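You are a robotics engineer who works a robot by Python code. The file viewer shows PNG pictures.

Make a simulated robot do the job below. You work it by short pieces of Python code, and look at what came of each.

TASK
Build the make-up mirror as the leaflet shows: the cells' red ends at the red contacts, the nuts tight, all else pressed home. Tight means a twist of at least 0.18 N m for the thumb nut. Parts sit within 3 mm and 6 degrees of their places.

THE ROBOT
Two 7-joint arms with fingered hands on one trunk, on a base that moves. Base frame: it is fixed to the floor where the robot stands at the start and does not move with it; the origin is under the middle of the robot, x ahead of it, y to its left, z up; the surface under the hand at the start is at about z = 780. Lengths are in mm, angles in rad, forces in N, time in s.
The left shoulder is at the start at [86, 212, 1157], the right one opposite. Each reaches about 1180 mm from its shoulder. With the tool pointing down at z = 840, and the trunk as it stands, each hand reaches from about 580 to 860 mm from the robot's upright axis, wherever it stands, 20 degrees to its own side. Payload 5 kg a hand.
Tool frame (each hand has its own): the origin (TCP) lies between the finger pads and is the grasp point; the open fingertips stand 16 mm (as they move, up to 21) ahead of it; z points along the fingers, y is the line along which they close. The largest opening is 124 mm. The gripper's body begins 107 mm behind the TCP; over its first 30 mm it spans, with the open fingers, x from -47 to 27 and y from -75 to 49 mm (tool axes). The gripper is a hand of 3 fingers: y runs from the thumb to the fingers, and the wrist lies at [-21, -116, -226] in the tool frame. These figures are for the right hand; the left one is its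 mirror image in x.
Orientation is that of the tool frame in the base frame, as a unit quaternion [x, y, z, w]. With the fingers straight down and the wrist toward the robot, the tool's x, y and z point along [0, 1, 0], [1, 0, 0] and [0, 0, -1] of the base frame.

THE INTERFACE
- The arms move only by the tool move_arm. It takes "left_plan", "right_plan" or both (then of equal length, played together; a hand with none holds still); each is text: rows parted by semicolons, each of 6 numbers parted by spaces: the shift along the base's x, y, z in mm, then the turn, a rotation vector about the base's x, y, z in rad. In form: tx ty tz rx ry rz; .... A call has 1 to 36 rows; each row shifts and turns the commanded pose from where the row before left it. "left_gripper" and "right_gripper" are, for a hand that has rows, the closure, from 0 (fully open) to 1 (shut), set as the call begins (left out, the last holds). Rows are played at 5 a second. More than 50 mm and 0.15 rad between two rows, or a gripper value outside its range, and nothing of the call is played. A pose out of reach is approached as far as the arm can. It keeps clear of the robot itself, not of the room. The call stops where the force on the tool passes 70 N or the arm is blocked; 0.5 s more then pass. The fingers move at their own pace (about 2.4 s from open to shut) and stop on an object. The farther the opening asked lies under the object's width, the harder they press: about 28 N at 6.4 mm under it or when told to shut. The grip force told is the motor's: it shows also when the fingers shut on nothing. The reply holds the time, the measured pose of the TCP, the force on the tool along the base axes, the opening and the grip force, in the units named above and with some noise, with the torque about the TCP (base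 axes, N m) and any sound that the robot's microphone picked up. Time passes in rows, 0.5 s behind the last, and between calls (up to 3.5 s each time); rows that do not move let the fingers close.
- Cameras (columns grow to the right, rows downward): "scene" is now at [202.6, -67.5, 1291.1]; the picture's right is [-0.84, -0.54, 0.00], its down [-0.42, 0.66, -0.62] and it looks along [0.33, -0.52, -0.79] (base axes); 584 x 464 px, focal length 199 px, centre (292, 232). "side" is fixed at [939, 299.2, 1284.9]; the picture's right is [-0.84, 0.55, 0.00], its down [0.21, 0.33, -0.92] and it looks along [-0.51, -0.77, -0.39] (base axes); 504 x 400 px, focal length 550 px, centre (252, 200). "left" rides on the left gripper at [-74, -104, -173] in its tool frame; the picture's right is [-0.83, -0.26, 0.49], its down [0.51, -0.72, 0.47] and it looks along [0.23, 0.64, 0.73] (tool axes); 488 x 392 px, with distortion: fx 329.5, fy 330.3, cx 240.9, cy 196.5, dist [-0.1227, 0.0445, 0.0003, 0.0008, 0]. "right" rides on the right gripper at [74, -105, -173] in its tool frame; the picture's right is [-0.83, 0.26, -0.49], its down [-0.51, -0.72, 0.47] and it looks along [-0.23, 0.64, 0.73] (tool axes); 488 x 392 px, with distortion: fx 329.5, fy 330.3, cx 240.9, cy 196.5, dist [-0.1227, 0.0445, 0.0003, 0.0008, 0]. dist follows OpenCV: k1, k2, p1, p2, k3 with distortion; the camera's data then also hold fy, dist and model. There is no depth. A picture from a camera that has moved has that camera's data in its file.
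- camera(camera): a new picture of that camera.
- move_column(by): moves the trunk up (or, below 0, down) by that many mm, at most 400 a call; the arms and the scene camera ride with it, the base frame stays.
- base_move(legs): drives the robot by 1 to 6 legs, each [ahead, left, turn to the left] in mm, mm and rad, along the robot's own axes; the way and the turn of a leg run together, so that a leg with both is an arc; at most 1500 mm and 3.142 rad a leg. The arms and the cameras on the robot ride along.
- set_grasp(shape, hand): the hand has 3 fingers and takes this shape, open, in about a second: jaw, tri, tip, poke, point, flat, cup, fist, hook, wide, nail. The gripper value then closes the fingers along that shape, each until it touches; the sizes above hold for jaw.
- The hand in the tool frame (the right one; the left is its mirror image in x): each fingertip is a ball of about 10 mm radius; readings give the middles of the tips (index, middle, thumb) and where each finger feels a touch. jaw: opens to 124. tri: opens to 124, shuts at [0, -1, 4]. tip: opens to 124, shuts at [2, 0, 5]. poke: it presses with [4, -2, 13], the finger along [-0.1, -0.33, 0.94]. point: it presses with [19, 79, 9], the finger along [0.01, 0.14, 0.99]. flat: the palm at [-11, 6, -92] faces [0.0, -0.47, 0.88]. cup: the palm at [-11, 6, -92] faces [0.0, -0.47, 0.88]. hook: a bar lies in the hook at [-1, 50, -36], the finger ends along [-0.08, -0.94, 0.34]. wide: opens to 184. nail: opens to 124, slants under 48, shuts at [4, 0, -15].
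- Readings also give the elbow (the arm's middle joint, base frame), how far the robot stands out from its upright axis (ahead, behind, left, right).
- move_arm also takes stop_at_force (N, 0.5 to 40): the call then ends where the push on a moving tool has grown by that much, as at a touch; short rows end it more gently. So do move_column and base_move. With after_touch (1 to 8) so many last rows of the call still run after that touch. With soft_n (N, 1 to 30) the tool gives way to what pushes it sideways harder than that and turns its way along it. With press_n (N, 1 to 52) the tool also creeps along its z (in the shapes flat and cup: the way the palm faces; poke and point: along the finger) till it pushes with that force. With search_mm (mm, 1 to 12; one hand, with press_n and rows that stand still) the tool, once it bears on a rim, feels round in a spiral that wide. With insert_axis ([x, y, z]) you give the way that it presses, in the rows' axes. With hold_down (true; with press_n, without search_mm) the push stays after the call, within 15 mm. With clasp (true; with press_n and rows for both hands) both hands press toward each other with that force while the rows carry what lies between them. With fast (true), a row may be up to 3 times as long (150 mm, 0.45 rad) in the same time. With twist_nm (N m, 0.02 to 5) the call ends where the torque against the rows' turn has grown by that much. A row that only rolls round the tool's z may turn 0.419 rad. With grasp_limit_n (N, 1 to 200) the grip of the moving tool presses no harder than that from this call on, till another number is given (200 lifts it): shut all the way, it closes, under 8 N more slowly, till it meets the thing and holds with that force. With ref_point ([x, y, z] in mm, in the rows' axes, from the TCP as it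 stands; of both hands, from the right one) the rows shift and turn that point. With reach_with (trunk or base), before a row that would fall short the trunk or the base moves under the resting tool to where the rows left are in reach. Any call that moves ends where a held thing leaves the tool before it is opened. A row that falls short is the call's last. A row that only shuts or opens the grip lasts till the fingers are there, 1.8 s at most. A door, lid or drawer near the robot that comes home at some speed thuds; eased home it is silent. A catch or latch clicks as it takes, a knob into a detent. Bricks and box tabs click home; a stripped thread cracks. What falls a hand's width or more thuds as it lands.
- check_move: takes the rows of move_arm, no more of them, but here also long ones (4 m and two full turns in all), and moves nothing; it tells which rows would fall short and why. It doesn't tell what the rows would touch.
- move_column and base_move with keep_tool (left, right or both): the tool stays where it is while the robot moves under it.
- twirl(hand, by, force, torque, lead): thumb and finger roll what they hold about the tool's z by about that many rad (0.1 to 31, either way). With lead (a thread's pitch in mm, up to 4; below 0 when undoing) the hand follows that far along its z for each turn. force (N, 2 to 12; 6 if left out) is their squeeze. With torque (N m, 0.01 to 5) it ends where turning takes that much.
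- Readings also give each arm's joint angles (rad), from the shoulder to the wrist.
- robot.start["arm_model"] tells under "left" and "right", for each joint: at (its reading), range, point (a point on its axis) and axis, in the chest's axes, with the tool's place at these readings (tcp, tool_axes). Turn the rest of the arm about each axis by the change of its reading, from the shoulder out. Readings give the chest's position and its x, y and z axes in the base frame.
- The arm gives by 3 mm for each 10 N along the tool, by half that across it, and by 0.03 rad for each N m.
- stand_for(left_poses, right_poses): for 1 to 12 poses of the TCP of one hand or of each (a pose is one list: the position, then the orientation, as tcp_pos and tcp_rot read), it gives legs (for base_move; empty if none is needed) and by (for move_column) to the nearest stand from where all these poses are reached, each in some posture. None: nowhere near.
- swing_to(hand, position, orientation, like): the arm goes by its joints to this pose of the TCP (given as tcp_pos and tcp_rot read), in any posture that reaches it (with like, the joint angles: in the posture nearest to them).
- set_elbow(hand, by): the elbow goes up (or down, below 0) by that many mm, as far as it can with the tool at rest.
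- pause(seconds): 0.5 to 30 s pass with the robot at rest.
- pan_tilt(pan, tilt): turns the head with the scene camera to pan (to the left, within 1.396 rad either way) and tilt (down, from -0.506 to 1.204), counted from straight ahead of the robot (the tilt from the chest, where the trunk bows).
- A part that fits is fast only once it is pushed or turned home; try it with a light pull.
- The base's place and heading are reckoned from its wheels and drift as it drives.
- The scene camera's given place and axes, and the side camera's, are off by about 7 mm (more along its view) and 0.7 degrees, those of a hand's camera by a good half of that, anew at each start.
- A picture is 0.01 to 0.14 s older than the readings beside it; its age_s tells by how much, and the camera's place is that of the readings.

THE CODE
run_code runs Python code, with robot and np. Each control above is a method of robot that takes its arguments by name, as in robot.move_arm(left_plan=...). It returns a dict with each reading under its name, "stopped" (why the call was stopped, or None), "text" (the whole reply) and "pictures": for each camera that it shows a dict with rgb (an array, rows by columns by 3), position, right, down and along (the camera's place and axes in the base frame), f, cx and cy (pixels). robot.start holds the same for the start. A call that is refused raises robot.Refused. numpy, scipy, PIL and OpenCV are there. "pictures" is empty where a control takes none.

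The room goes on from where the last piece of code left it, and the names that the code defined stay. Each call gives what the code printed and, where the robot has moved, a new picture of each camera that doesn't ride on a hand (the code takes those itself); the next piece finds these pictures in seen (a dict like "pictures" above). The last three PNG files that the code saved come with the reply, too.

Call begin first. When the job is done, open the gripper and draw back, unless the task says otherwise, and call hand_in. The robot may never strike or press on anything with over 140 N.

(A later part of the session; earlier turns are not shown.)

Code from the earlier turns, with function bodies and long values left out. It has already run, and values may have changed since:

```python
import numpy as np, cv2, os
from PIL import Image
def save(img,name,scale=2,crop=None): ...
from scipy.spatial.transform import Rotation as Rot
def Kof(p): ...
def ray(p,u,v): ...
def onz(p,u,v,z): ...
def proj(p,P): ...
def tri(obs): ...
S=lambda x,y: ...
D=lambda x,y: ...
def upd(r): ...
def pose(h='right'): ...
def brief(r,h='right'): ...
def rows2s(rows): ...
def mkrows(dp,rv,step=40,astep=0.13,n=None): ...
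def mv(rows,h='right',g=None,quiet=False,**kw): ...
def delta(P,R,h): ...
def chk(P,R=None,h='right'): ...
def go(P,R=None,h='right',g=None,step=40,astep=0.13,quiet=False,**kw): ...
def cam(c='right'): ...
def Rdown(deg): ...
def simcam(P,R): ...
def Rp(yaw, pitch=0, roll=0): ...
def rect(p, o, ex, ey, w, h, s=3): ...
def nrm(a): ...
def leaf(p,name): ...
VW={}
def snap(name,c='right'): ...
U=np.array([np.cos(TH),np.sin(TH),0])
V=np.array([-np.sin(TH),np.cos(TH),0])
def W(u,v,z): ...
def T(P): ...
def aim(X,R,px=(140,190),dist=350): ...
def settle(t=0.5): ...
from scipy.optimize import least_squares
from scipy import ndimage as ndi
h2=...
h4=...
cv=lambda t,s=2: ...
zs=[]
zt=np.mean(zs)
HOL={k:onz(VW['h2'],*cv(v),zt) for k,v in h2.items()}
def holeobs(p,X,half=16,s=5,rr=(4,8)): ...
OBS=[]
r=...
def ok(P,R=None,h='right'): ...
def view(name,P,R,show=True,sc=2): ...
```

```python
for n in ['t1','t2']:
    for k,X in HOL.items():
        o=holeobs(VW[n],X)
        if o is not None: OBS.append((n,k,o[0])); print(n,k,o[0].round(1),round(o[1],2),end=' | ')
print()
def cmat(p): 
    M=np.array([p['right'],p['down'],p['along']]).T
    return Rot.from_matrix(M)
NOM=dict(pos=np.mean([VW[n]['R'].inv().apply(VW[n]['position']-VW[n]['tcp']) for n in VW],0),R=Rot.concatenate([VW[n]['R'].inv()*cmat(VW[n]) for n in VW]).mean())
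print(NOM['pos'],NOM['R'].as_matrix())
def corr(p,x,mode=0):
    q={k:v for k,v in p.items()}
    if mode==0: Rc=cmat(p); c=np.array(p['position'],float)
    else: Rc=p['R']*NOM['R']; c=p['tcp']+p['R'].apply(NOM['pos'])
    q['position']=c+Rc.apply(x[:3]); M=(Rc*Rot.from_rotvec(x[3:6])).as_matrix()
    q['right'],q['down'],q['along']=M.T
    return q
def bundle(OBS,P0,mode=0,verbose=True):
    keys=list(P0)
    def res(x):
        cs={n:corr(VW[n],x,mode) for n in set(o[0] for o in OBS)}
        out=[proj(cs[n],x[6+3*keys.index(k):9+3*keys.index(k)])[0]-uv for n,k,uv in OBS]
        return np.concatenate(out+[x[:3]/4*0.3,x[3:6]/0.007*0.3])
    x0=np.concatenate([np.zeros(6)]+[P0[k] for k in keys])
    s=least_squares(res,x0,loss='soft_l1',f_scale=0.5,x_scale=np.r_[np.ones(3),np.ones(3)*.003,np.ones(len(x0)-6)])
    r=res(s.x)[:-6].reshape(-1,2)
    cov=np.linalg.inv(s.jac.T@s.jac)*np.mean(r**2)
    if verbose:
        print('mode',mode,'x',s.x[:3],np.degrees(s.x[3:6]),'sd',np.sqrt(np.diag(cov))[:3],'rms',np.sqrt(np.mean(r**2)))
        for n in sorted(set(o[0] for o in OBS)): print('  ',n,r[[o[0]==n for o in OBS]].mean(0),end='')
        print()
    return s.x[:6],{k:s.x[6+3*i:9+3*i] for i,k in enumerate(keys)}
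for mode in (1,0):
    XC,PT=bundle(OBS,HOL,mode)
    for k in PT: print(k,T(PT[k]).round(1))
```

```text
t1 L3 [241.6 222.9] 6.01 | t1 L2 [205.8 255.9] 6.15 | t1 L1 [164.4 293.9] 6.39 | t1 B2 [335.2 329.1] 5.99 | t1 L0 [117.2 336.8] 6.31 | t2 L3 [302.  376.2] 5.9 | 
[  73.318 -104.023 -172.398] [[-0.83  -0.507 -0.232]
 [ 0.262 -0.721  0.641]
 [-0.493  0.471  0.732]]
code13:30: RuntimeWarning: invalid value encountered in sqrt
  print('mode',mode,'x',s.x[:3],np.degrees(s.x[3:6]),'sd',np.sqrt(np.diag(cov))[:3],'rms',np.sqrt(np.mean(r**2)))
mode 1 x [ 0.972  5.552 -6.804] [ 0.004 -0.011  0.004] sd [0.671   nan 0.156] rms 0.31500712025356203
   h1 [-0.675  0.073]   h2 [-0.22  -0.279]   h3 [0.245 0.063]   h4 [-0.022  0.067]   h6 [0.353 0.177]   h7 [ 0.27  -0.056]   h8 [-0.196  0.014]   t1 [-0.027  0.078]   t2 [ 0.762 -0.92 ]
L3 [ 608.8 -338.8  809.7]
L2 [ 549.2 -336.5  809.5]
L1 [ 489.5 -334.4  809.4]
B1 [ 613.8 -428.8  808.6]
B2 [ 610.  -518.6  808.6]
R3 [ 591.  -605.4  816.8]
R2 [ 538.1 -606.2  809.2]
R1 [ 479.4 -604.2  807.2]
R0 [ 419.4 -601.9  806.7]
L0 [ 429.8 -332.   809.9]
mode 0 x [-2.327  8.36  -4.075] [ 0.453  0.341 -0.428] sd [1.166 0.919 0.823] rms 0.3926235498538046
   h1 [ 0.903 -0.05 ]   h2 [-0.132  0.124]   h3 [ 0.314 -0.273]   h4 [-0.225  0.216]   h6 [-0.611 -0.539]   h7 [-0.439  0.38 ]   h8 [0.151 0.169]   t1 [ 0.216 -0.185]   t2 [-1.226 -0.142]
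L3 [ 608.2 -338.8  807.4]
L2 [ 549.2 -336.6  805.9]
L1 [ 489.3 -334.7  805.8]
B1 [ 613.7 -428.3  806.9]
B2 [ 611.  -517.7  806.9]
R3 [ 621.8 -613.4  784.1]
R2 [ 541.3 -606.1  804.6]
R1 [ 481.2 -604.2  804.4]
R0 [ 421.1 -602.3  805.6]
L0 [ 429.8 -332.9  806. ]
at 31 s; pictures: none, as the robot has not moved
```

```python
def fproj(c,Rm,P,p):
    Q=(P-c)@Rm; x=Q[...,0]/Q[...,2];y=Q[...,1]/Q[...,2];K,d=Kof(p)
    r2=x*x+y*y;k=1+d[0]*r2+d[1]*r2*r2
    return np.stack([K[0,0]*(x*k+2*d[2]*x*y+d[3]*(r2+2*x*x))+K[0,2],K[1,1]*(y*k+d[2]*(r2+2*y*y)+2*d[3]*x*y)+K[1,2]],-1)
def bundle(OBS,P0,mode=0,sp=0.4,sr=0.001,spx=0.2,extra=None,verbose=True):
    keys=[k for k in P0 if sum(o[1]==k for o in OBS)>=2]; OB=[o for o in OBS if o[1] in keys]
    vs=sorted(set(o[0] for o in OB)); nk=len(keys)
    base={}
    for n in vs:
        p=VW[n]
        A=(np.array(p['position'],float),cmat(p)); B=(p['tcp']+p['R'].apply(NOM['pos']),p['R']*NOM['R'])
        base[n]=A if mode==0 else B if mode==1 else ((A[0]+B[0])/2,Rot.concatenate([A[1],B[1]]).mean())
    idx={n:([keys.index(o[1]) for o in OB if o[0]==n],np.array([o[2] for o in OB if o[0]==n])) for n in vs}
    def res(x):
        P=x[6:6+3*nk].reshape(-1,3); e=x[6+3*nk:].reshape(-1,6); out=[]
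        for i,n in enumerate(vs):
            c,Rc=base[n]; dR=Rot.from_rotvec(e[i,3:]*1e-3); t=VW[n]['tcp']
            c2=t+dR.apply(c+Rc.apply(x[:3])-t)+e[i,:3]; Rm=(dR*Rc*Rot.from_rotvec(x[3:6]*1e-3)).as_matrix()
            out.append(((fproj(c2,Rm,P[idx[n][0]],VW[n])-idx[n][1])/spx).ravel())
        o2=[e[:,:3].ravel()/sp,e[:,3:].ravel()*1e-3/sr,x[:3]/3,x[3:6]/6]
        if extra: o2.append(extra(x[:6],dict(zip(keys,P))))
        return np.concatenate(out+o2)
    x=np.concatenate([np.zeros(6)]+[P0[k] for k in keys]+[np.zeros(6*len(vs))])
    for it in range(6):
        r=res(x); J=np.array([(res(x+1e-3*np.eye(len(x))[i])-r)/1e-3 for i in range(len(x))]).T
        w=np.ones(len(r)) if it<2 else 1/np.sqrt(1+(r/2)**2)
        x=x-np.linalg.solve((J*w[:,None]**2).T@J,(J*w[:,None]**2).T@r)
    r=res(x); cov=np.linalg.inv(J.T@J); no=2*len(OB); e=x[6+3*nk:].reshape(-1,6)
    if verbose:
        print('mode',mode,'x',x[:6],'sd',np.sqrt(np.diag(cov))[:6],'px rms',np.sqrt(np.mean(r[:no]**2))*spx,'chi2',(r**2).sum(),'dof',len(r)-len(x),'pose rms',np.sqrt((e**2).mean(0)))
    return np.r_[x[:3],x[3:6]*1e-3],dict(zip(keys,x[6:6+3*nk].reshape(-1,3))),dict(zip(vs,e))
for mode in (1,0,2):
    XC,PT,EE=bundle(OBS,HOL,mode)
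    print({k:T(PT[k]).round(1).tolist() for k in PT})
```

```text
mode 1 x [ 2.131  3.353 -7.082 -3.434  0.342 -2.226] sd [1.049 0.999 1.026 1.864 1.78  1.311] px rms 0.10076736061211909 chi2 58.244177726378496 dof 67 pose rms [0.368 0.255 0.337 0.32  0.319 0.887]
{'L3': [609.9, -339.5, 810.3], 'L2': [550.2, -337.2, 810.3], 'L1': [490.4, -335.0, 810.3], 'B1': [614.2, -429.6, 810.1], 'B2': [610.4, -519.2, 810.5], 'R2': [539.4, -606.8, 810.2], 'R1': [480.1, -604.7, 809.1], 'R0': [420.1, -602.4, 809.6], 'L0': [430.6, -332.7, 810.4]}
mode 0 x [ 1.369  5.252 -5.029  1.006  1.692 -4.272] sd [1.047 0.996 1.029 1.862 1.781 1.314] px rms 0.0922329001108582 chi2 56.64886612561599 dof 67 pose rms [0.326 0.537 0.262 0.409 0.331 0.396]
{'L3': [609.5, -339.9, 809.5], 'L2': [550.0, -337.9, 809.3], 'L1': [490.4, -335.9, 809.2], 'B1': [614.1, -429.6, 809.3], 'B2': [611.1, -519.0, 809.3], 'R2': [540.5, -606.7, 808.6], 'R1': [481.1, -604.7, 807.7], 'R0': [421.3, -602.7, 808.1], 'L0': [430.9, -333.7, 809.1]}
mode 2 x [ 1.625  4.482 -6.123 -0.818  1.161 -3.111] sd [1.048 0.998 1.028 1.863 1.78  1.313] px rms 0.09110842999712726 chi2 37.80781499715227 dof 67 pose rms [0.21  0.209 0.25  0.259 0.304 0.395]
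{'L3': [609.6, -339.7, 809.9], 'L2': [550.0, -337.5, 809.8], 'L1': [490.3, -335.4, 809.7], 'B1': [614.1, -429.5, 809.7], 'B2': [610.7, -519.0, 809.8], 'R2': [539.9, -606.7, 809.3], 'R1': [480.5, -604.7, 808.3], 'R0': [420.6, -602.6, 808.6], 'L0': [430.6, -333.1, 809.7]}
at 31 s; pictures: none, as the robot has not moved
```

```python
if ok((560,200,1090),None,'left'): r=go((560,200,1090),None,'left'); print(r['left_elbow'])
view('t4',W(700,-120,930),Rp(-30,-5))
view('t5',W(560,-110,900),Rp(45,0))
view('t6',W(730,-240,900),Rp(45,0))
```

```text
t 33.2 pos [ 556.9  200.9 1091.8] F [0.  0.5 0.4] M [ 0.03 -0.01 -0.01] w 123.6 gf 0.0 stop None
[328.2, 627.0, 1174.7]
t4 [ 702.4 -120.   927.9] elbow [ 453. -538. 1220.] None
t5 [ 559.3 -108.8  902.1] elbow [ 325. -617. 1136.] None
t6 [ 730.9 -242.   900.9] elbow [ 341. -612. 1148.] None
at 41 s; pictures: scene, side, t4.png, t5.png, t6.png
```

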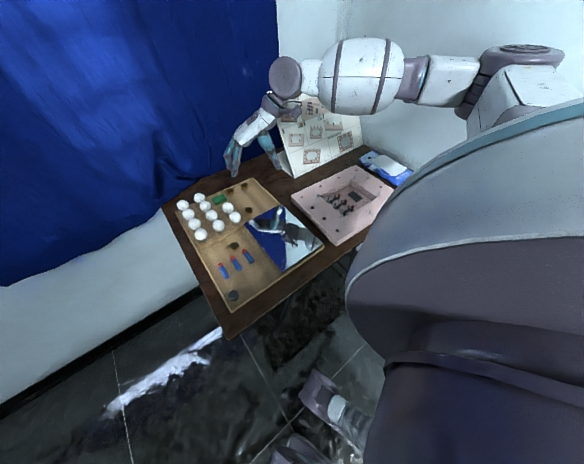

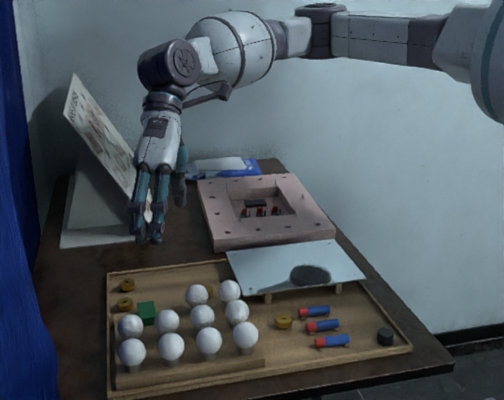

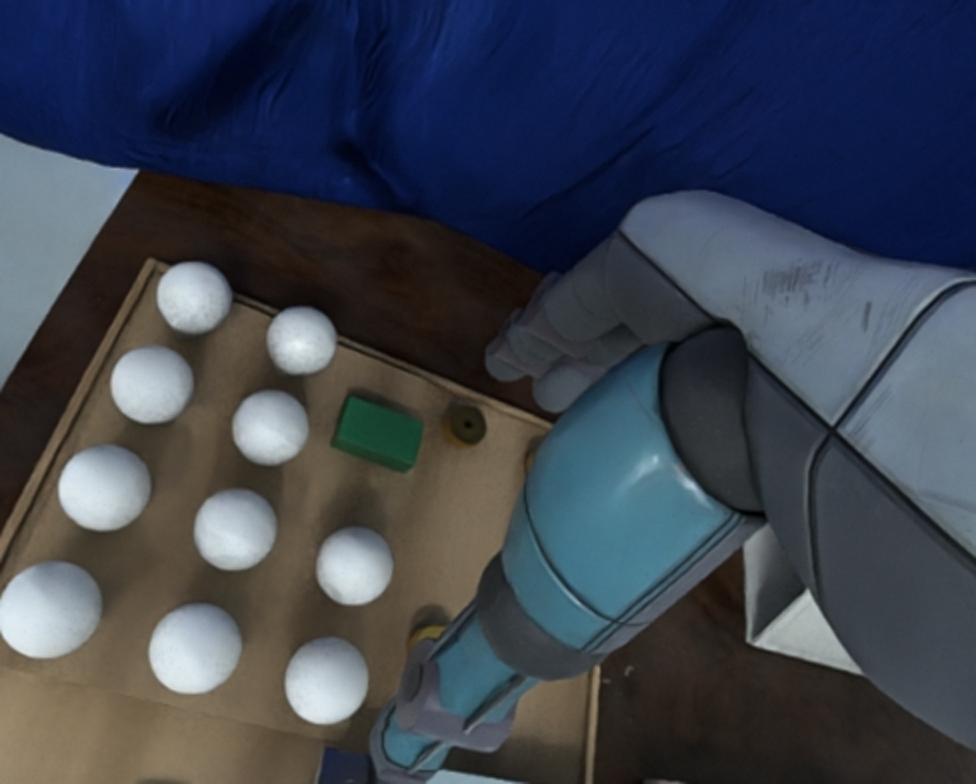

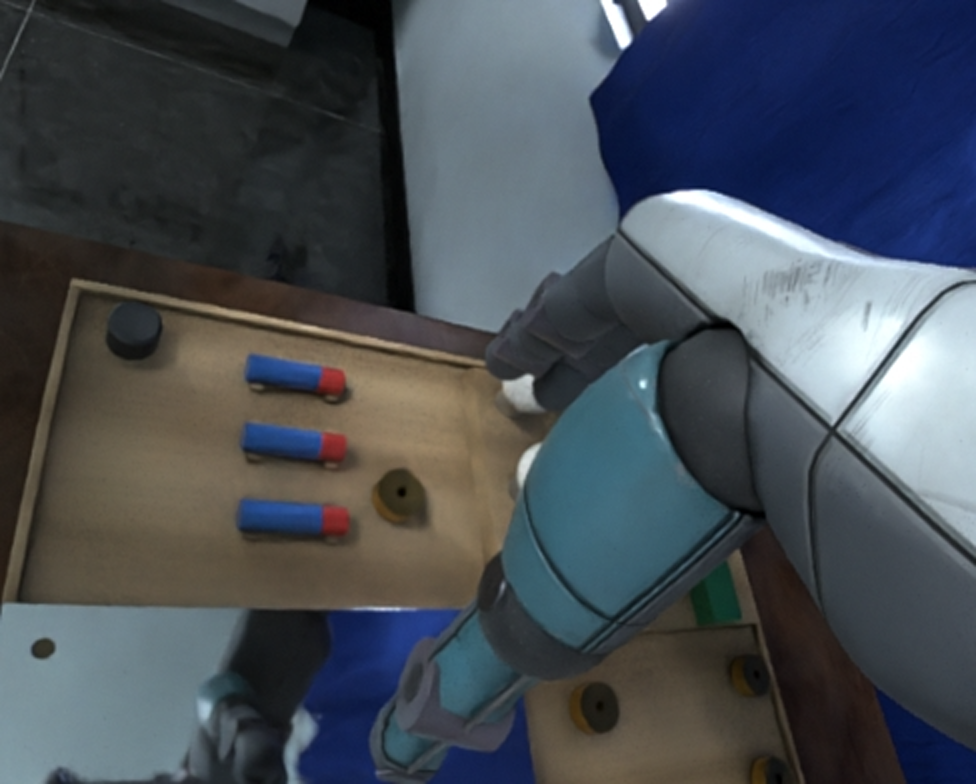

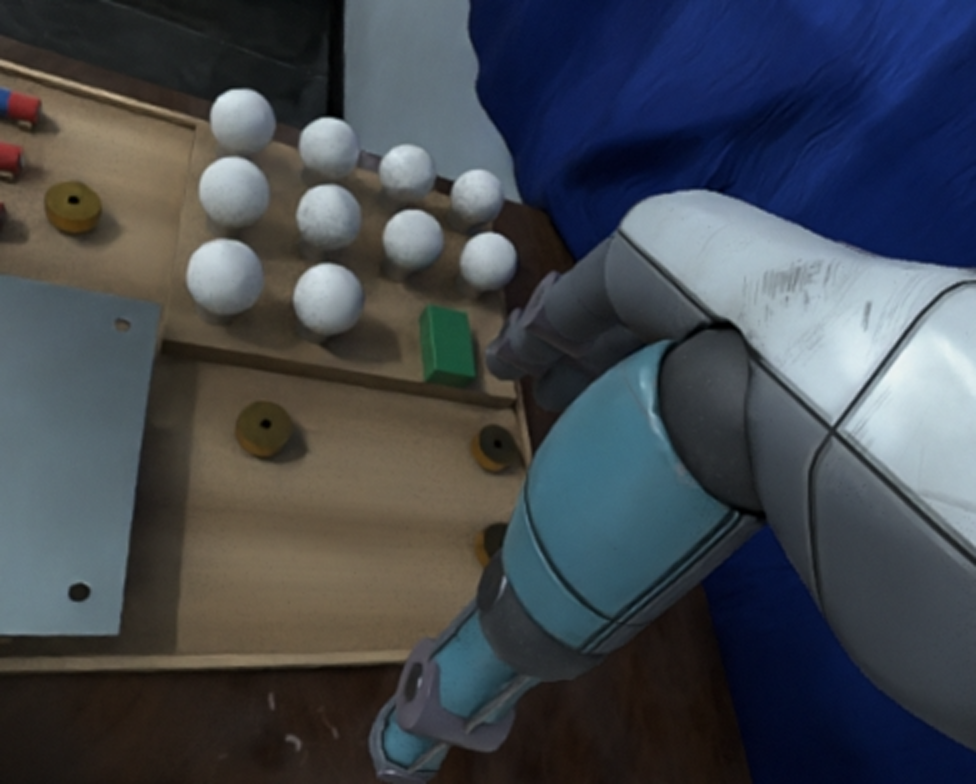

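```python
def cc(n,mode=2):
    p=VW[n] if isinstance(n,str) else n
    q=dict(p)
    A=(np.array(p['position'],float),cmat(p)); B=(p['tcp']+p['R'].apply(NOM['pos']),p['R']*NOM['R'])
    c,Rc=((A[0]+B[0])/2,Rot.concatenate([A[1],B[1]]).mean())
    c=c+Rc.apply(XC[:3]); Rc=Rc*Rot.from_rotvec(XC[3:])
    if isinstance(n,str) and n in EE:
        e=EE[n]; dR=Rot.from_rotvec(e[3:]*1e-3); c=p['tcp']+dR.apply(c-p['tcp'])+e[:3]; Rc=dR*Rc
    q['position']=c; q['right'],q['down'],q['along']=Rc.as_matrix().T
    return q
b3=dict(a3=(232,193),a2=(158,233),a1=(73,280),b3=(296,264),b2=(225,310),b1=(145,363),b0=(53,424),c1=(219,445),c0=(133,514))
b4=dict(a3=(194,298),a2=(152,384),a1=(104,487),a0=(50,609),b3=(302,340),b2=(270,427),b1=(235,529),b0=(195,648),c1=(354,566),c0=(327,680))
b6=dict(a3=(477,195),a2=(407,173),a1=(329,147),a0=(242,121),b3=(488,261),b2=(413,240),b1=(329,216),b0=(234,191),c1=(329,299),c0=(225,276))
BUL={}
for k in b4:
    X,e=tri([(cc('t4'),*cv(b4[k])),(cc('t6'),*cv(b6[k]))]+([(cc('t3'),*cv(b3[k]))] if k in b3 else [])); BUL[k]=X; print(k,T(X).round(1),np.round(e,1).tolist())
def sphobs(p,X,r0=17.5,ch=2,dbg=False):
    c=np.array(p['position']); d=X-c; L=np.linalg.norm(d); d/=L
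    e1=nrm(np.cross(d,[0.3,0.2,1]));e2=np.cross(d,e1)
    uv=proj(p,X)[0]
    if not(15<uv[0]<473 and 15<uv[1]<377): return None
    img=p['rgb'][...,ch].astype(np.float32)
    ang=np.arange(0,2*np.pi,np.pi/36); rs=np.arange(r0-4,r0+4,0.1)
    P=X+rs[None,:,None]*(np.cos(ang)[:,None,None]*e1+np.sin(ang)[:,None,None]*e2)
    q=proj(p,P.reshape(-1,3)).reshape(len(ang),len(rs),2).astype(np.float32)
    I=cv2.remap(img,q[...,0],q[...,1],cv2.INTER_CUBIC)
    G=-np.gradient(ndi.gaussian_filter1d(I,4,axis=1),axis=1); j=G.argmax(1); good=(G.max(1)>2.0)&(j>3)&(j<len(rs)-4)
    if good.sum()<40: return None
    a=ang[good];rr=rs[j[good]]; A=np.c_[np.ones(len(a)),np.cos(a),np.sin(a)]; w=np.ones(len(a))
    for it in range(10):
        s=np.linalg.lstsq(A*w[:,None],rr*w,rcond=None)[0]; e=rr-A@s; w=1/np.sqrt(1+(e/0.2)**4)
    if (abs(e)<0.35).sum()<40: return None
    return proj(p,X+s[1]*e1+s[2]*e2)[0],s[0],(abs(e)<0.35).sum()
OB2=[]
for n in ['t1','t2','t3','t4','t6']:
    for k,X in BUL.items():
        o=sphobs(cc(n),X)
        if o: OB2.append((n,k,o[0])); print(n,k,round(o[1],1),o[2],end=' | ')
    print()
def darkc(p,uv,rad=4):
    x,y=int(round(uv[0])),int(round(uv[1])); im=p['rgb'].astype(float).sum(2)
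    c=np.array(uv,float)
    for it in range(4):
        yy,xx=np.mgrid[y-8:y+9,x-8:x+9]; I=im[np.clip(yy,0,391),np.clip(xx,0,487)]; d=np.hypot(xx-c[0],yy-c[1])
        bg=np.median(I[(d>rad)&(d<rad+1.5)]); w=np.clip(bg-I,0,None)*(d<=rad); w=np.clip(w-0.25*w.max(),0,None)
        c=np.array([(w*xx).sum(),(w*yy).sum()])/w.sum()
    return c
nuts={'t1':dict(n1=(131,123),n2=(374,182),n3=(491,102),n4=(538,163)),'t2':dict(n1=(300,372),n2=(528,445)),'t3':dict(n2=(258,571),n3=(413,413),n4=(472,490)),'t4':dict(n3=(467,424)),'t5':dict(n1=(402,492),n2=(600,706),n3=(753,675)),'t6':dict(n1=(74,200),n2=(266,424),n3=(497,444))}
for n in nuts:
    for k,uv in nuts[n].items(): OB2.append((n,k,darkc(VW[n],cv(uv),3.5)))
mh={'t1':dict(mBL=(260,179),mBR=(389,329),mFR=(128,541)),'t2':dict(mBL=(421,453),mFL=(119,646)),'t3':dict(mBL=(98,619)),'t5':dict(mFL=(43,648)),'t6':dict(mBL=(122,324),mBR=(79,592)),'h8':dict(mBR=(94,247)),'h2':dict(mBR=(53,52))}
for n in mh:
    for k,uv in mh[n].items(): OB2.append((n,k,np.array(cv(uv))))
P0=dict(PT);P0['R3']=W(600,-609,810);P0.update(BUL)
for k in set(o[1] for o in OB2)-set(P0):
    ob=[(cc(o[0]),*o[2]) for o in OB2 if o[1]==k]
    if len(ob)>1: P0[k]=tri(ob)[0]
XC,PT,EE=bundle(OBS+OB2,P0,2,sp=0.3,sr=0.0007)
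for k in sorted(PT): print(k,T(PT[k]).round(1))
```

```text
a3 [800.2   3.1 825.4] [[0.4, -0.8], [-0.2, 0.1], [-0.5, 0.2]]
a2 [751.    2.9 824.5] [[0.4, -0.7], [-0.1, 0.1], [-0.5, 0.2]]
a1 [700.6   2.2 825.3] [[0.5, -0.7], [-0.2, 0.1], [-0.6, 0.0]]
a0 [650.4   1.6 824.8] [[0.1, -0.3], [-0.2, -0.1]]
b3 [801.8 -51.9 824.5] [[0.3, -0.4], [-0.0, 0.1], [-0.4, 0.1]]
b2 [751.6 -52.3 824.1] [[0.5, -0.4], [-0.2, 0.2], [-0.4, -0.1]]
b1 [701.3 -53.  825. ] [[0.6, -0.6], [-0.4, 0.2], [-0.6, -0.2]]
b0 [651.2 -53.4 824.8] [[0.4, -0.6], [-0.2, 0.1], [-0.5, 0.0]]
c1 [ 702.4 -107.8  823.8] [[0.4, -0.9], [-0.4, 0.1], [-0.5, 0.3]]
c0 [ 652.  -108.6  824.5] [[0.4, -0.3], [-0.2, 0.2], [-0.4, -0.1]]
t1 b0 17.2 64 | t1 c1 17.0 59 | t1 c0 17.2 56 | 
t2 a3 17.1 50 | t2 a2 17.1 45 | t2 a1 16.9 47 | t2 a0 17.2 54 | t2 b3 17.1 50 | t2 b2 17.1 58 | t2 b1 17.1 54 | t2 b0 17.2 58 | t2 c0 17.2 55 | 
t3 a3 17.0 49 | t3 a2 17.3 53 | t3 a1 17.3 58 | t3 b3 17.2 55 | t3 b2 17.2 53 | t3 b1 17.2 61 | t3 b0 17.3 58 | t3 c1 17.3 57 | t3 c0 17.3 67 | 
t4 a3 17.0 61 | t4 a2 17.2 57 | t4 a1 17.2 69 | t4 a0 17.3 65 | t4 b3 17.0 62 | t4 b2 17.2 67 | t4 b1 17.0 70 | t4 b0 17.1 66 | t4 c1 17.2 69 | t4 c0 17.2 72 | 
t6 a0 17.4 44 | t6 b2 17.1 43 | t6 b0 17.1 44 | t6 c1 17.1 45 | t6 c0 17.3 51 | 
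mode 2 x [ 1.896  3.402 -6.781 -2.727  1.006 -4.437] sd [0.676 0.507 0.643 0.957 1.125 0.646] px rms 0.10972456004922615 chi2 131.3813338254168 dof 140 pose rms [0.224 0.469 0.286 0.178 0.236 0.433]
B1 [ 614.4 -429.4  809.7]
B2 [ 611.1 -519.1  809.8]
L0 [ 430.6 -332.9  809.9]
L1 [ 490.4 -335.1  809.7]
L2 [ 550.2 -337.2  809.7]
L3 [ 610.1 -339.3  809.6]
R0 [ 420.6 -602.7  809.2]
R1 [ 480.7 -604.9  808.8]
R2 [ 540.1 -606.9  809.6]
a0 [650.7   1.5 825.6]
a1 [700.5   2.  826. ]
a2 [750.6   2.6 825.8]
a3 [800.5   3.3 825.9]
b0 [651.3 -53.5 825.6]
b1 [701.2 -52.9 825.6]
b2 [751.2 -52.3 825.7]
b3 [801.4 -51.6 825.5]
c0 [ 651.9 -108.5  825.3]
c1 [ 702.  -107.8  825.4]
mBL [ 612.2 -134.2  809.3]
mBR [ 613.5 -250.2  808.8]
mFL [ 434.3 -136.5  809.8]
n1 [578.6 -60.  798.2]
n2 [ 680.5 -166.7  797.8]
n3 [ 809.1 -159.6  797.3]
n4 [ 803.9 -217.9  797.7]
at 41 s; pictures: none, as the robot has not moved
```

```python
def zoom(n,X,half=50,s=8,marks=None,name=None,grid=True,gam=1.0):
    p=cc(n) ; uv=proj(p,X)[0] if len(X)==3 else np.array(X)
    x0=int(np.clip(round(uv[0]-half),0,p['rgb'].shape[1]-2*half));y0=int(np.clip(round(uv[1]-half),0,p['rgb'].shape[0]-2*half))
    im=cv2.resize(p['rgb'][y0:y0+2*half,x0:x0+2*half],None,fx=s,fy=s,interpolation=cv2.INTER_CUBIC)
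    if gam!=1: im=(255*(im/255.)**gam).astype(np.uint8)
    im=np.ascontiguousarray(im)
    f=lambda q:(int(round((q[0]-x0+.5)*s-.5)),int(round((q[1]-y0+.5)*s-.5)))
    if grid:
        for x in range((x0//10+1)*10,x0+2*half,10):
            cv2.line(im,f((x,y0-.5)),f((x,y0+1)),(255,255,0),1); cv2.putText(im,str(x),(f((x,0))[0]-12,24),0,0.4,(255,255,0),1)
        for y in range((y0//10+1)*10,y0+2*half,10):
            cv2.line(im,f((x0-.5,y)),f((x0+1,y)),(255,255,0),1); cv2.putText(im,str(y),(14,f((0,y))[1]+4),0,0.4,(255,255,0),1)
    if marks is not None:
        for m in marks:
            m=np.array(m,float)
            if m.ndim==1: cv2.drawMarker(im,f(proj(p,m)[0]),(0,255,0),cv2.MARKER_CROSS,9,1)
            else: cv2.polylines(im,[np.array([f(q) for q in proj(p,m)],np.int32)],False,(0,255,0),1,cv2.LINE_AA)
    if name: Image.fromarray(im).save(name)
    return im
def top(n,u,v,z,hu=40,hv=40,s=8,marks=None,name=None,gam=1.0,step=10):
    # picture with +u up and +v left, on the plane z
    p=cc(n); im=rect(p,W(u+hu,v+hv,z),-V,-U,2*hv,2*hu,s)
    if gam!=1: im=(255*(im/255.)**gam).astype(np.uint8)
    im=np.ascontiguousarray(im)
    f=lambda a,b:(int(round((v+hv-b)*s)),int(round((u+hu-a)*s)))
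    for b in range(int(np.ceil((v-hv)/step))*step,int(v+hv),step):
        cv2.line(im,f(u+hu,b),(f(u,b)[0],8),(255,255,0),1); cv2.putText(im,str(b),(f(u,b)[0]-16,22),0,0.4,(255,255,0),1)
    for a in range(int(np.ceil((u-hu)/step))*step,int(u+hu),step):
        cv2.line(im,f(a,v+hv),(8,f(a,v)[1]),(255,255,0),1); cv2.putText(im,str(a),(10,f(a,v)[1]+4),0,0.4,(255,255,0),1)
    if marks is not None:
        for m in marks:
            m=np.array(m,float); q=np.array([T(onz(p,*uv,z)) for uv in proj(p,m)])
            if m.ndim==1: cv2.drawMarker(im,f(*q[0,:2]),(0,255,0),cv2.MARKER_CROSS,9,1)
            else: cv2.polylines(im,[np.array([f(*a[:2]) for a in q],np.int32)],False,(0,255,0),1,cv2.LINE_AA)
    if name: Image.fromarray(im).save(name)
    return im
def mont(ims,name,cols=2):
    h=max(i.shape[0] for i in ims);w=max(i.shape[1] for i in ims); rows=(len(ims)+cols-1)//cols
    M=np.zeros((rows*h,cols*w,3),np.uint8)
    for k,i in enumerate(ims): M[k//cols*h:k//cols*h+i.shape[0],k%cols*w:k%cols*w+i.shape[1]]=i
    Image.fromarray(M).save(name)
mont([zoom(n,W(520,-450,792),60,6,gam=0.8) for n in ['h1','h4','h6','h7']],'a.png')
mont([top(n,520,-468,786,70,95,4,step=20) for n in ['h2','h4','h6','h7']],'b.png')
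```

```text
at 41 s; pictures: a.png, b.png
```

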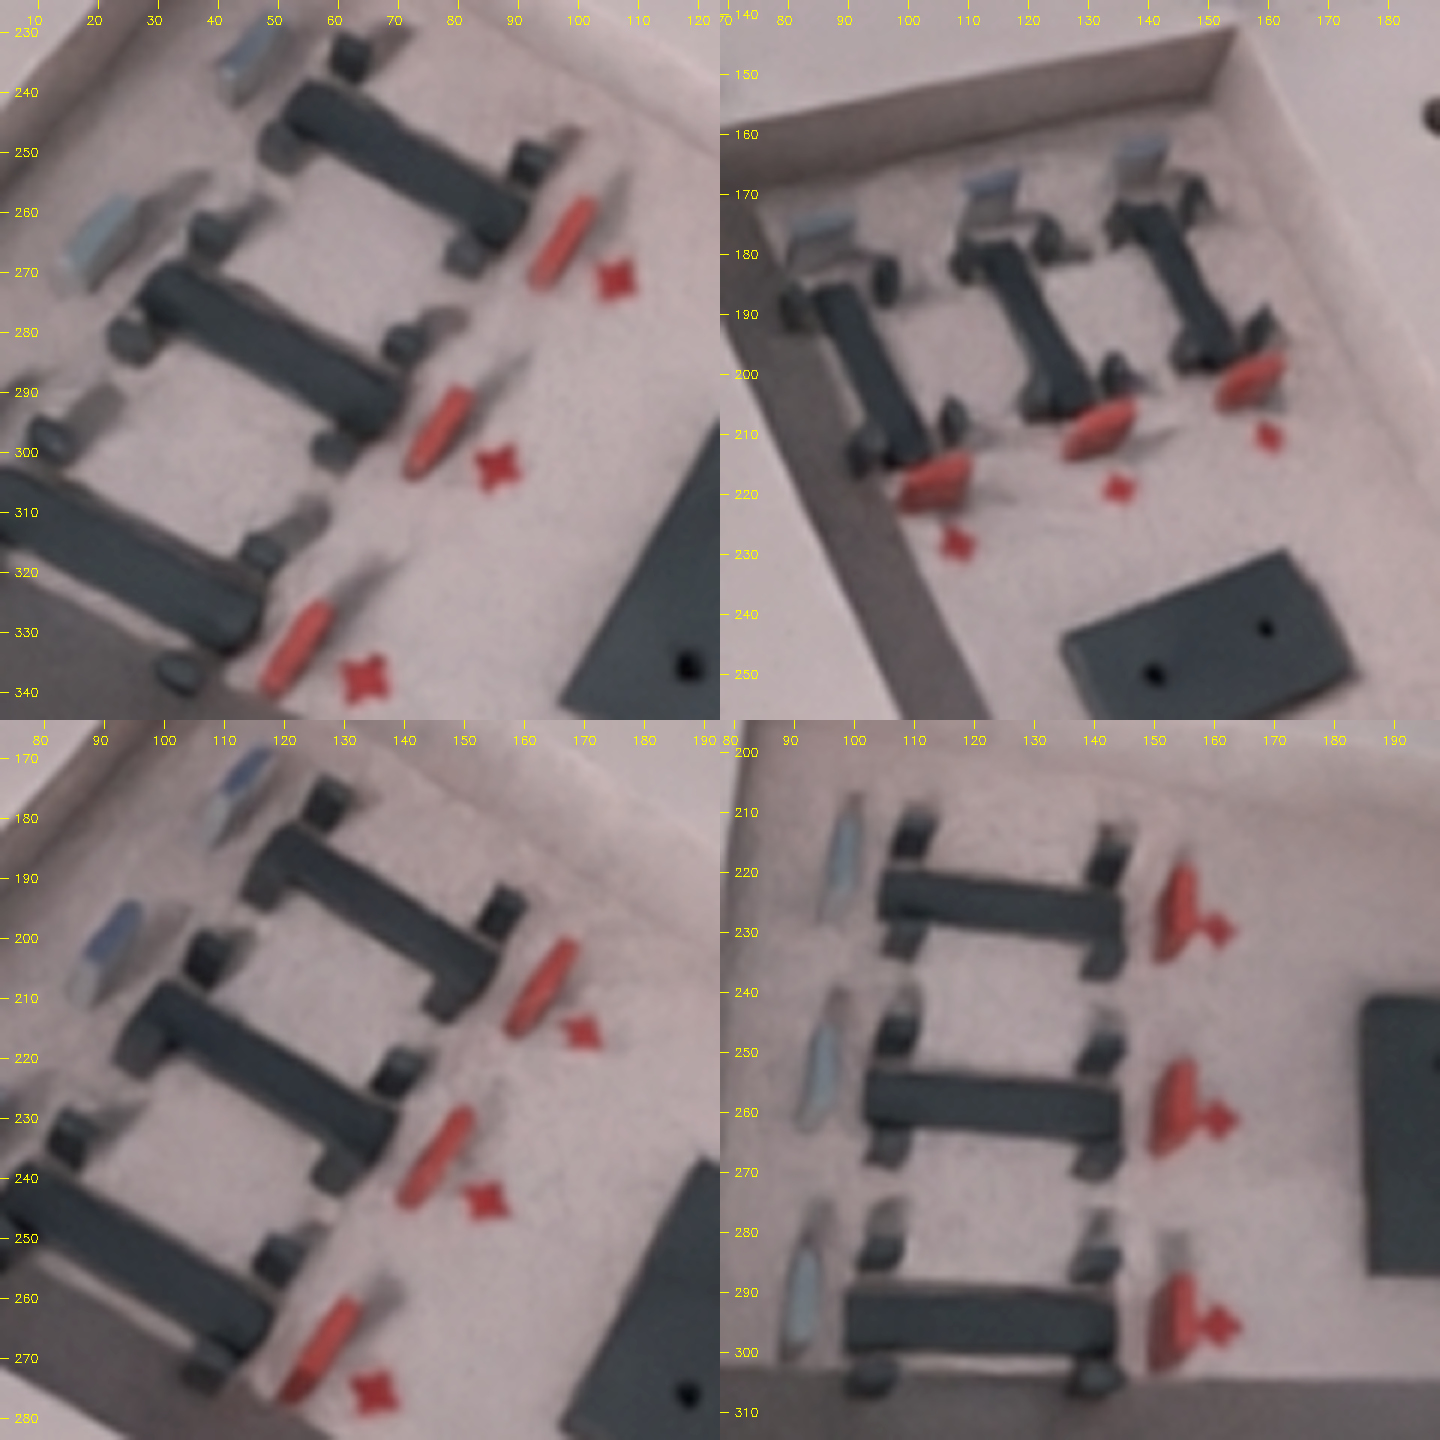

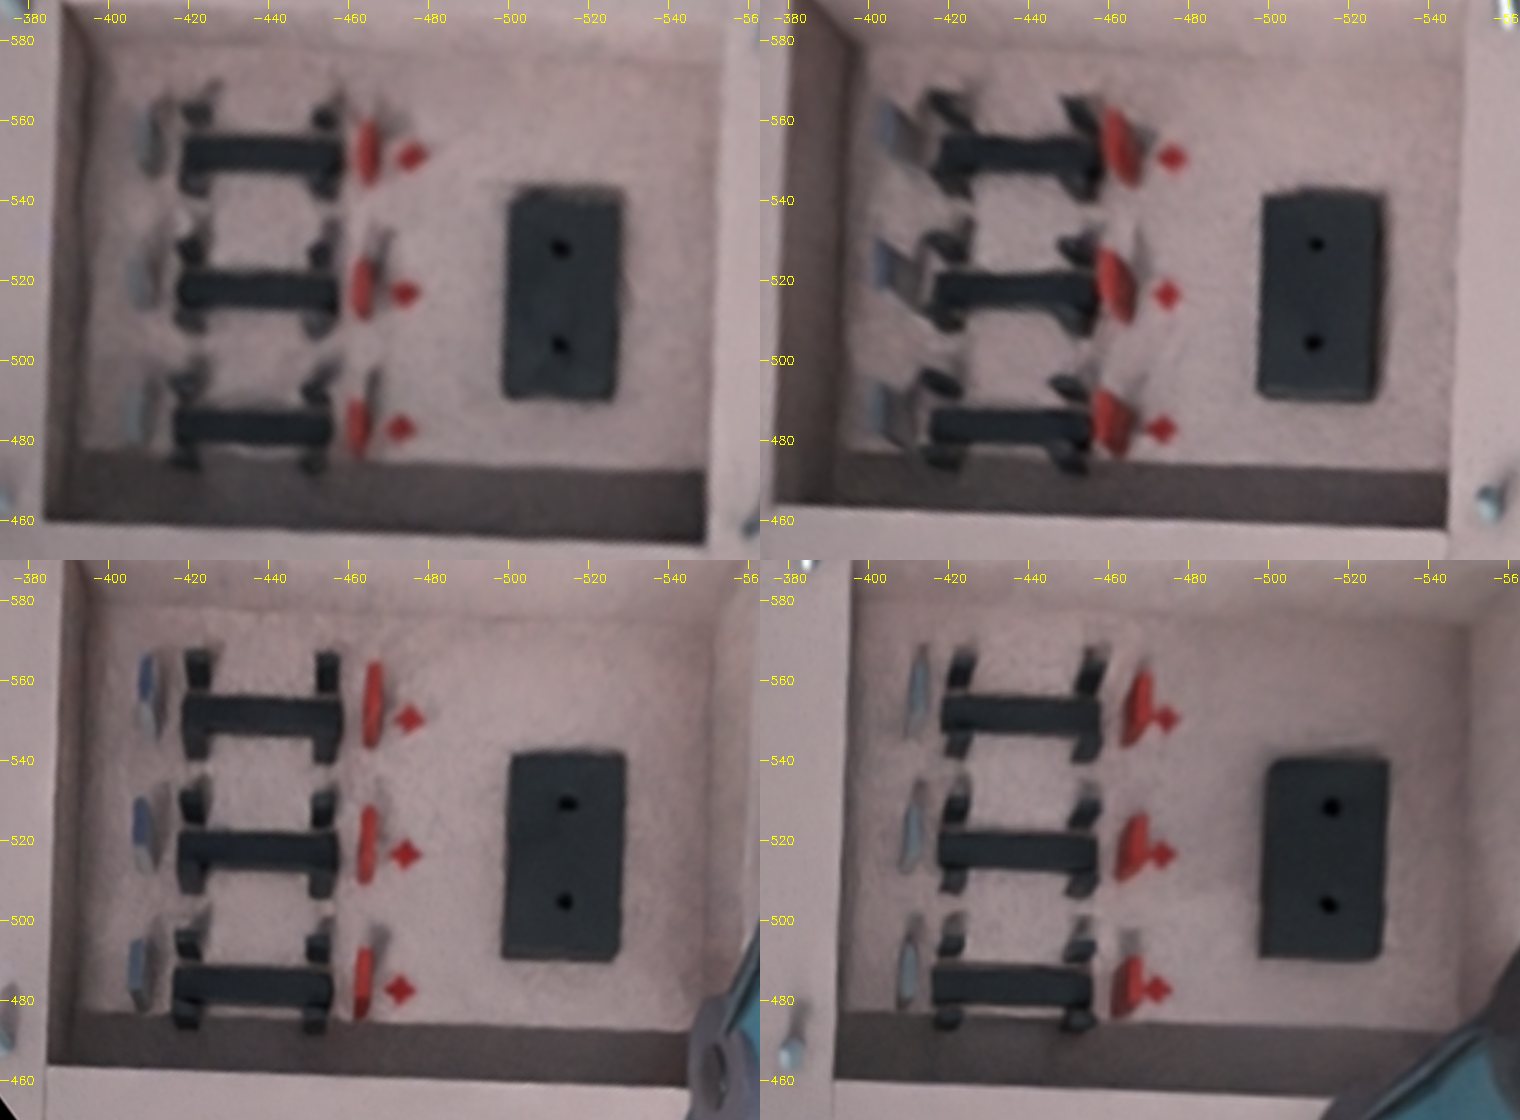

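```python
HM=dict(L0=(-90,135),L1=(-30,135),L2=(30,135),L3=(90,135),R0=(-90,-135),R1=(-30,-135),R2=(30,-135))
def fitframe(PT,HM):
    ks=[k for k in HM if k in PT]; A=np.array([HM[k] for k in ks],float);B=np.array([PT[k][:2] for k in ks])
    a=A-A.mean(0);b=B-B.mean(0); th=np.arctan2((a[:,0]*b[:,1]-a[:,1]*b[:,0]).sum(),(a*b).sum())
    Rm=np.array([[np.cos(th),-np.sin(th)],[np.sin(th),np.cos(th)]]); t=B.mean(0)-Rm@A.mean(0)
    return t,th,B-(A@Rm.T+t)
HO,HTH,e=fitframe(PT,HM); print(HO,np.degrees(HTH),e.round(2).tolist())
def H(a,b,z): return np.array([HO[0]+a*np.cos(HTH)-b*np.sin(HTH),HO[1]+a*np.sin(HTH)+b*np.cos(HTH),z])
def toH(P):
    d=np.array(P[:2])-HO; return np.array([d[0]*np.cos(HTH)+d[1]*np.sin(HTH),-d[0]*np.sin(HTH)+d[1]*np.cos(HTH),P[2]])
print(toH(PT['B1']),toH(PT['B2']))
hv=['h1','h2','h3','h4','h6','h7','h8']
def redc(p,uv,rad=5):
    x,y=int(round(uv[0])),int(round(uv[1])); im=p['rgb'].astype(float); I=im[...,0]-im[...,1]
    yy,xx=np.mgrid[y-7:y+8,x-7:x+8]; w=np.clip(I[yy,xx]-40,0,None)*(np.hypot(xx-uv[0],yy-uv[1])<rad); return np.array([(w*xx).sum(),(w*yy).sum()])/w.sum()
for k,X in dict(p1=W(550.5,-475.5,786),p2=W(516.5,-474.3,786),p3=W(482.5,-473,786)).items():
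    ob=[(cc(n),*redc(VW[n],proj(cc(n),X)[0])) for n in ['h1','h2','h3','h4','h6']]
    Y,e=tri(ob); print(k,toH(Y),np.abs(e).max())
for k,X in dict(s1=W(528,-514,788),s2=W(503.5,-513.3,788)).items():
    ob=[(cc(n),*darkc(VW[n],proj(cc(n),X)[0],4)) for n in ['h1','h2','h3','h4','h6','h7']]
    Y,e=tri(ob); print(k,toH(Y),np.abs(e).max())
ims=[]
for a,b in [(58,89),(58,-89),(-58,89),(-58,-89),(-92,0)]:
    for n in ['h2','h3','h4','h7','h8']:
        ims.append(zoom(n,H(a,b,815),14,10,marks=[np.array([H(a,b,810),H(a,b,822)])],grid=False))
mont(ims,'a.png',5)
```

```text
[ 323.182 -618.902] -22.083768219217387 [[0.18, -0.15], [0.05, -0.11], [-0.02, 0.05], [-0.12, 0.15], [0.04, -0.07], [0.15, -0.1], [-0.27, 0.24]]
[ 97.47   45.232 809.706] [ 97.456 -44.557 809.818]
p1 [ 35.946  -3.113 784.216] 0.46908332616716564
p2 [  1.758  -2.986 784.234] 0.20029997669456634
p3 [-32.208  -3.137 784.771] 0.13894881859440034
s1 [ 12.159 -41.7   791.637] 0.23222532084639624
s2 [-11.742 -41.974 791.413] 0.3829936978720525
at 41 s; pictures: a.png
```

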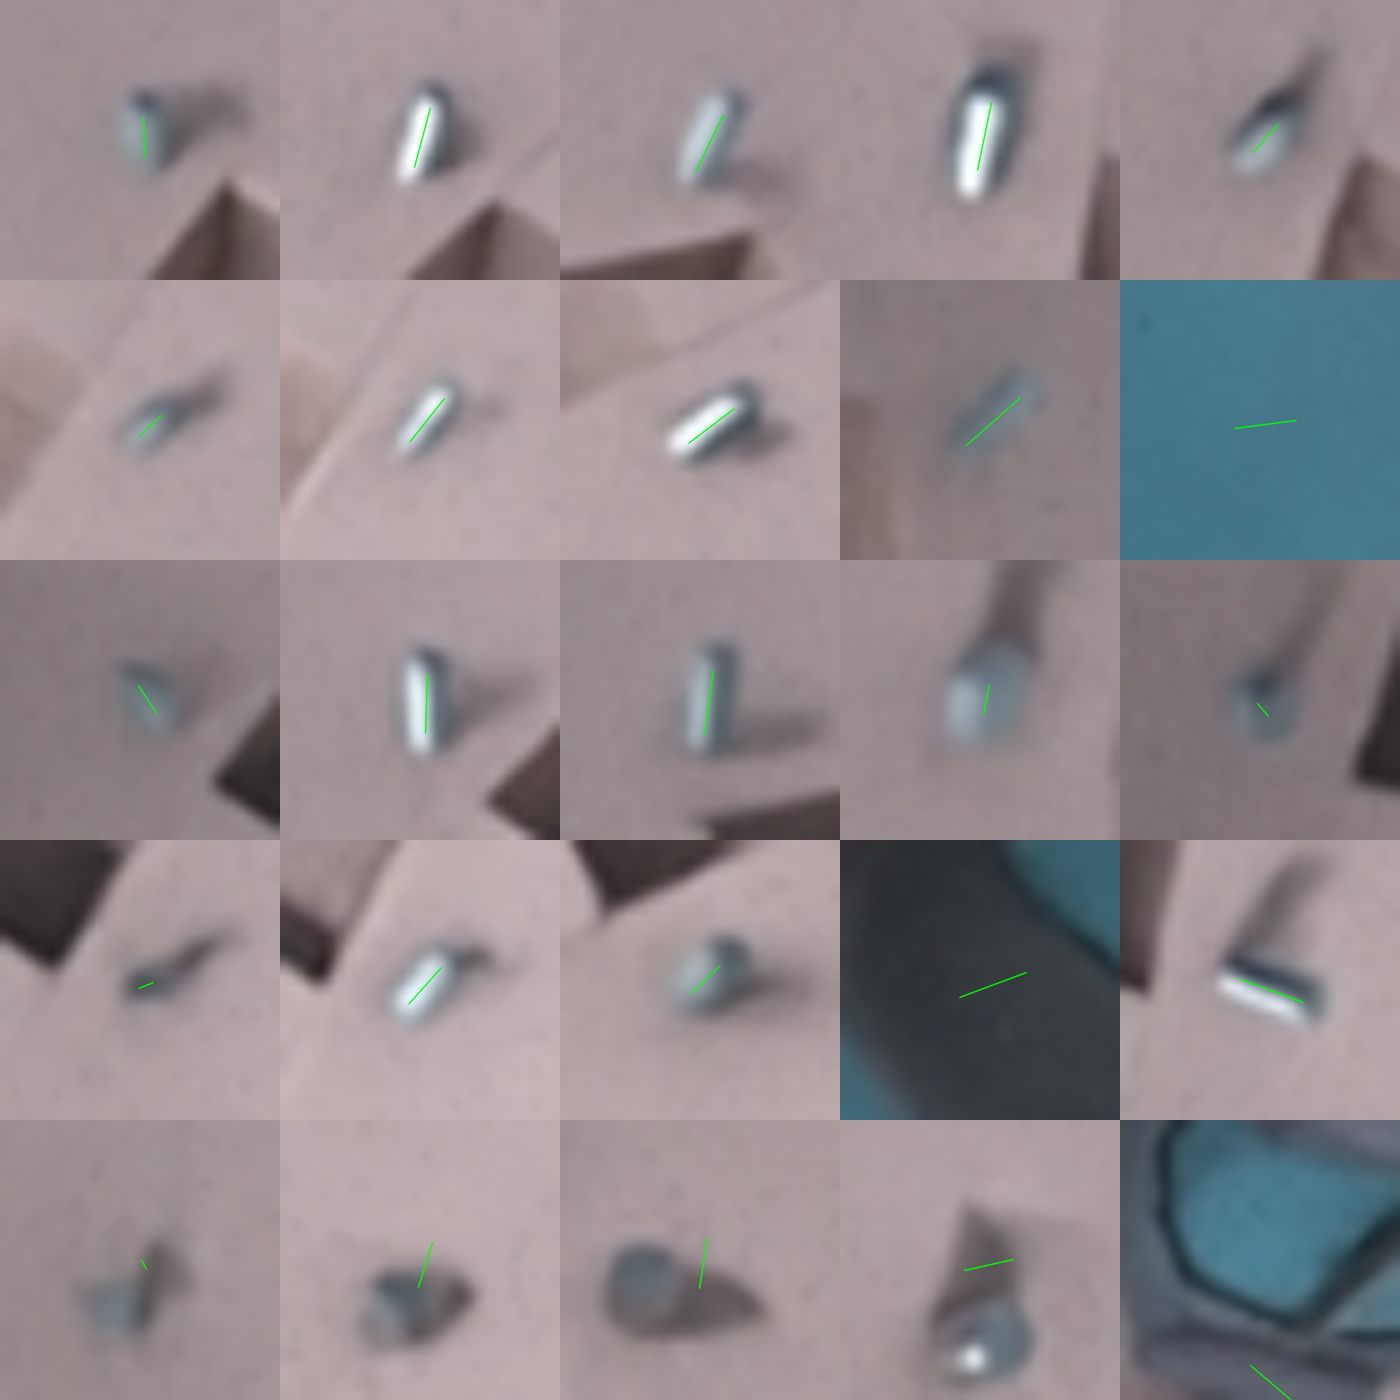

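```python
r=go(W(560,-200,960),Rp(-20,0))
FT={}
def grip(g,h='right',n=1,**kw):
    return mv([[0]*6]*n,h,g,quiet=True,**kw)
for sh in ['tip','nail','tri']:
    r=upd(robot.set_grasp(shape=sh,hand='right')); ims=[]
    for g in [0,0.4,0.6,0.7,0.8,0.88,0.95]:
        r=grip(g,n=3); print(sh,g,r['right_grip_width'],r['right_fingertips'],r['right_grip_force'])
        FT[sh,g]=(r['right_grip_width'],np.array(r['right_fingertips']))
        if g in (0.6,0.88):
            ims.append(cv2.resize(cam()['rgb'][130:370,130:370],None,fx=3,fy=3,interpolation=cv2.INTER_CUBIC))
            q=cam('side'); uv=proj(q,pose()[0])[0].astype(int)
            ims.append(cv2.resize(q['rgb'][uv[1]-80:uv[1]+40,uv[0]-60:uv[0]+60],None,fx=6,fy=6,interpolation=cv2.INTER_CUBIC))
    mont(ims,sh+'.png')
```

```text
t 43.0 pos [ 494.  -400.8  942.3] F [ 0.  -0.9  0.8] M [0.02 0.   0.02] w 123.7 gf 0.0 stop None
tip 0 117.1 [[-0.4, 71.2, 3.5], [-13.0, -4.2, -56.0], [-0.7, -71.7, 1.8]] 0.0
tip 0.4 74.1 [[0.7, 45.6, 4.9], [-13.6, -3.8, -57.6], [0.0, -48.0, 4.3]] 0.0
tip 0.6 50.6 [[0.1, 34.6, 4.5], [-13.6, -3.8, -57.6], [0.0, -35.7, 3.0]] 0.0
tip 0.7 33.1 [[0.8, 28.2, 5.1], [-13.6, -3.8, -57.6], [0.3, -29.2, 3.7]] 0.0
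tip 0.8 25.3 [[1.7, 22.2, 4.8], [-13.6, -3.8, -57.6], [0.3, -23.0, 2.9]] 0.0
tip 0.88 12.9 [[2.1, 16.0, 4.5], [-13.0, -4.4, -57.2], [0.1, -16.1, 2.9]] 0.0
tip 0.95 5.8 [[3.3, 13.3, 5.1], [-12.5, -4.5, -57.1], [-0.1, -12.8, 3.6]] 0.2
nail 0 116.4 [[0.9, 65.6, 5.0], [-12.5, -4.5, -57.1], [-0.4, -72.3, 1.5]] 0.1
nail 0.4 73.6 [[-0.4, 46.7, 5.0], [-12.5, -4.5, -57.1], [1.4, -48.0, 3.1]] 0.0
nail 0.6 50.4 [[2.9, 34.1, -13.2], [-12.5, -4.5, -57.1], [2.1, -36.5, -16.0]] 0.1
nail 0.7 38.0 [[4.2, 28.7, -14.6], [-13.1, -3.9, -56.4], [2.5, -28.7, -15.9]] 0.0
nail 0.8 24.7 [[4.4, 21.8, -14.5], [-12.9, -4.5, -57.3], [3.4, -22.7, -17.3]] 0.0
nail 0.88 15.2 [[4.7, 17.4, -13.6], [-12.9, -4.5, -57.3], [3.1, -19.5, -15.8]] 0.0
nail 0.95 6.3 [[5.8, 13.4, -13.9], [-12.9, -4.5, -57.3], [1.9, -13.8, -16.4]] 0.1
tri 0 119.1 [[11.7, 70.4, 4.3], [-11.3, 72.9, 5.2], [-0.6, -73.4, 2.6]] 0.0
tri 0.4 76.4 [[11.7, 47.4, 5.1], [-12.5, 46.4, 5.2], [-0.1, -48.4, 4.3]] 0.2
tri 0.6 48.5 [[12.1, 34.9, 5.0], [-12.5, 33.6, 5.2], [0.2, -34.8, 4.5]] 0.0
tri 0.7 38.6 [[12.6, 28.7, 4.8], [-12.9, 27.8, 3.1], [-0.3, -29.3, 3.3]] 0.1
tri 0.8 22.6 [[13.8, 22.2, 4.6], [-12.0, 21.9, 3.9], [-0.8, -23.0, 3.6]] 0.2
tri 0.88 13.8 [[12.1, 15.6, 4.8], [-12.4, 16.5, 3.9], [0.4, -16.2, 3.0]] 0.0
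tri 0.95 5.2 [[12.8, 13.5, 4.8], [-11.4, 12.6, 4.9], [0.1, -14.5, 4.4]] 0.1
at 75 s; pictures: scene, side, tip.png, nail.png, tri.png
```

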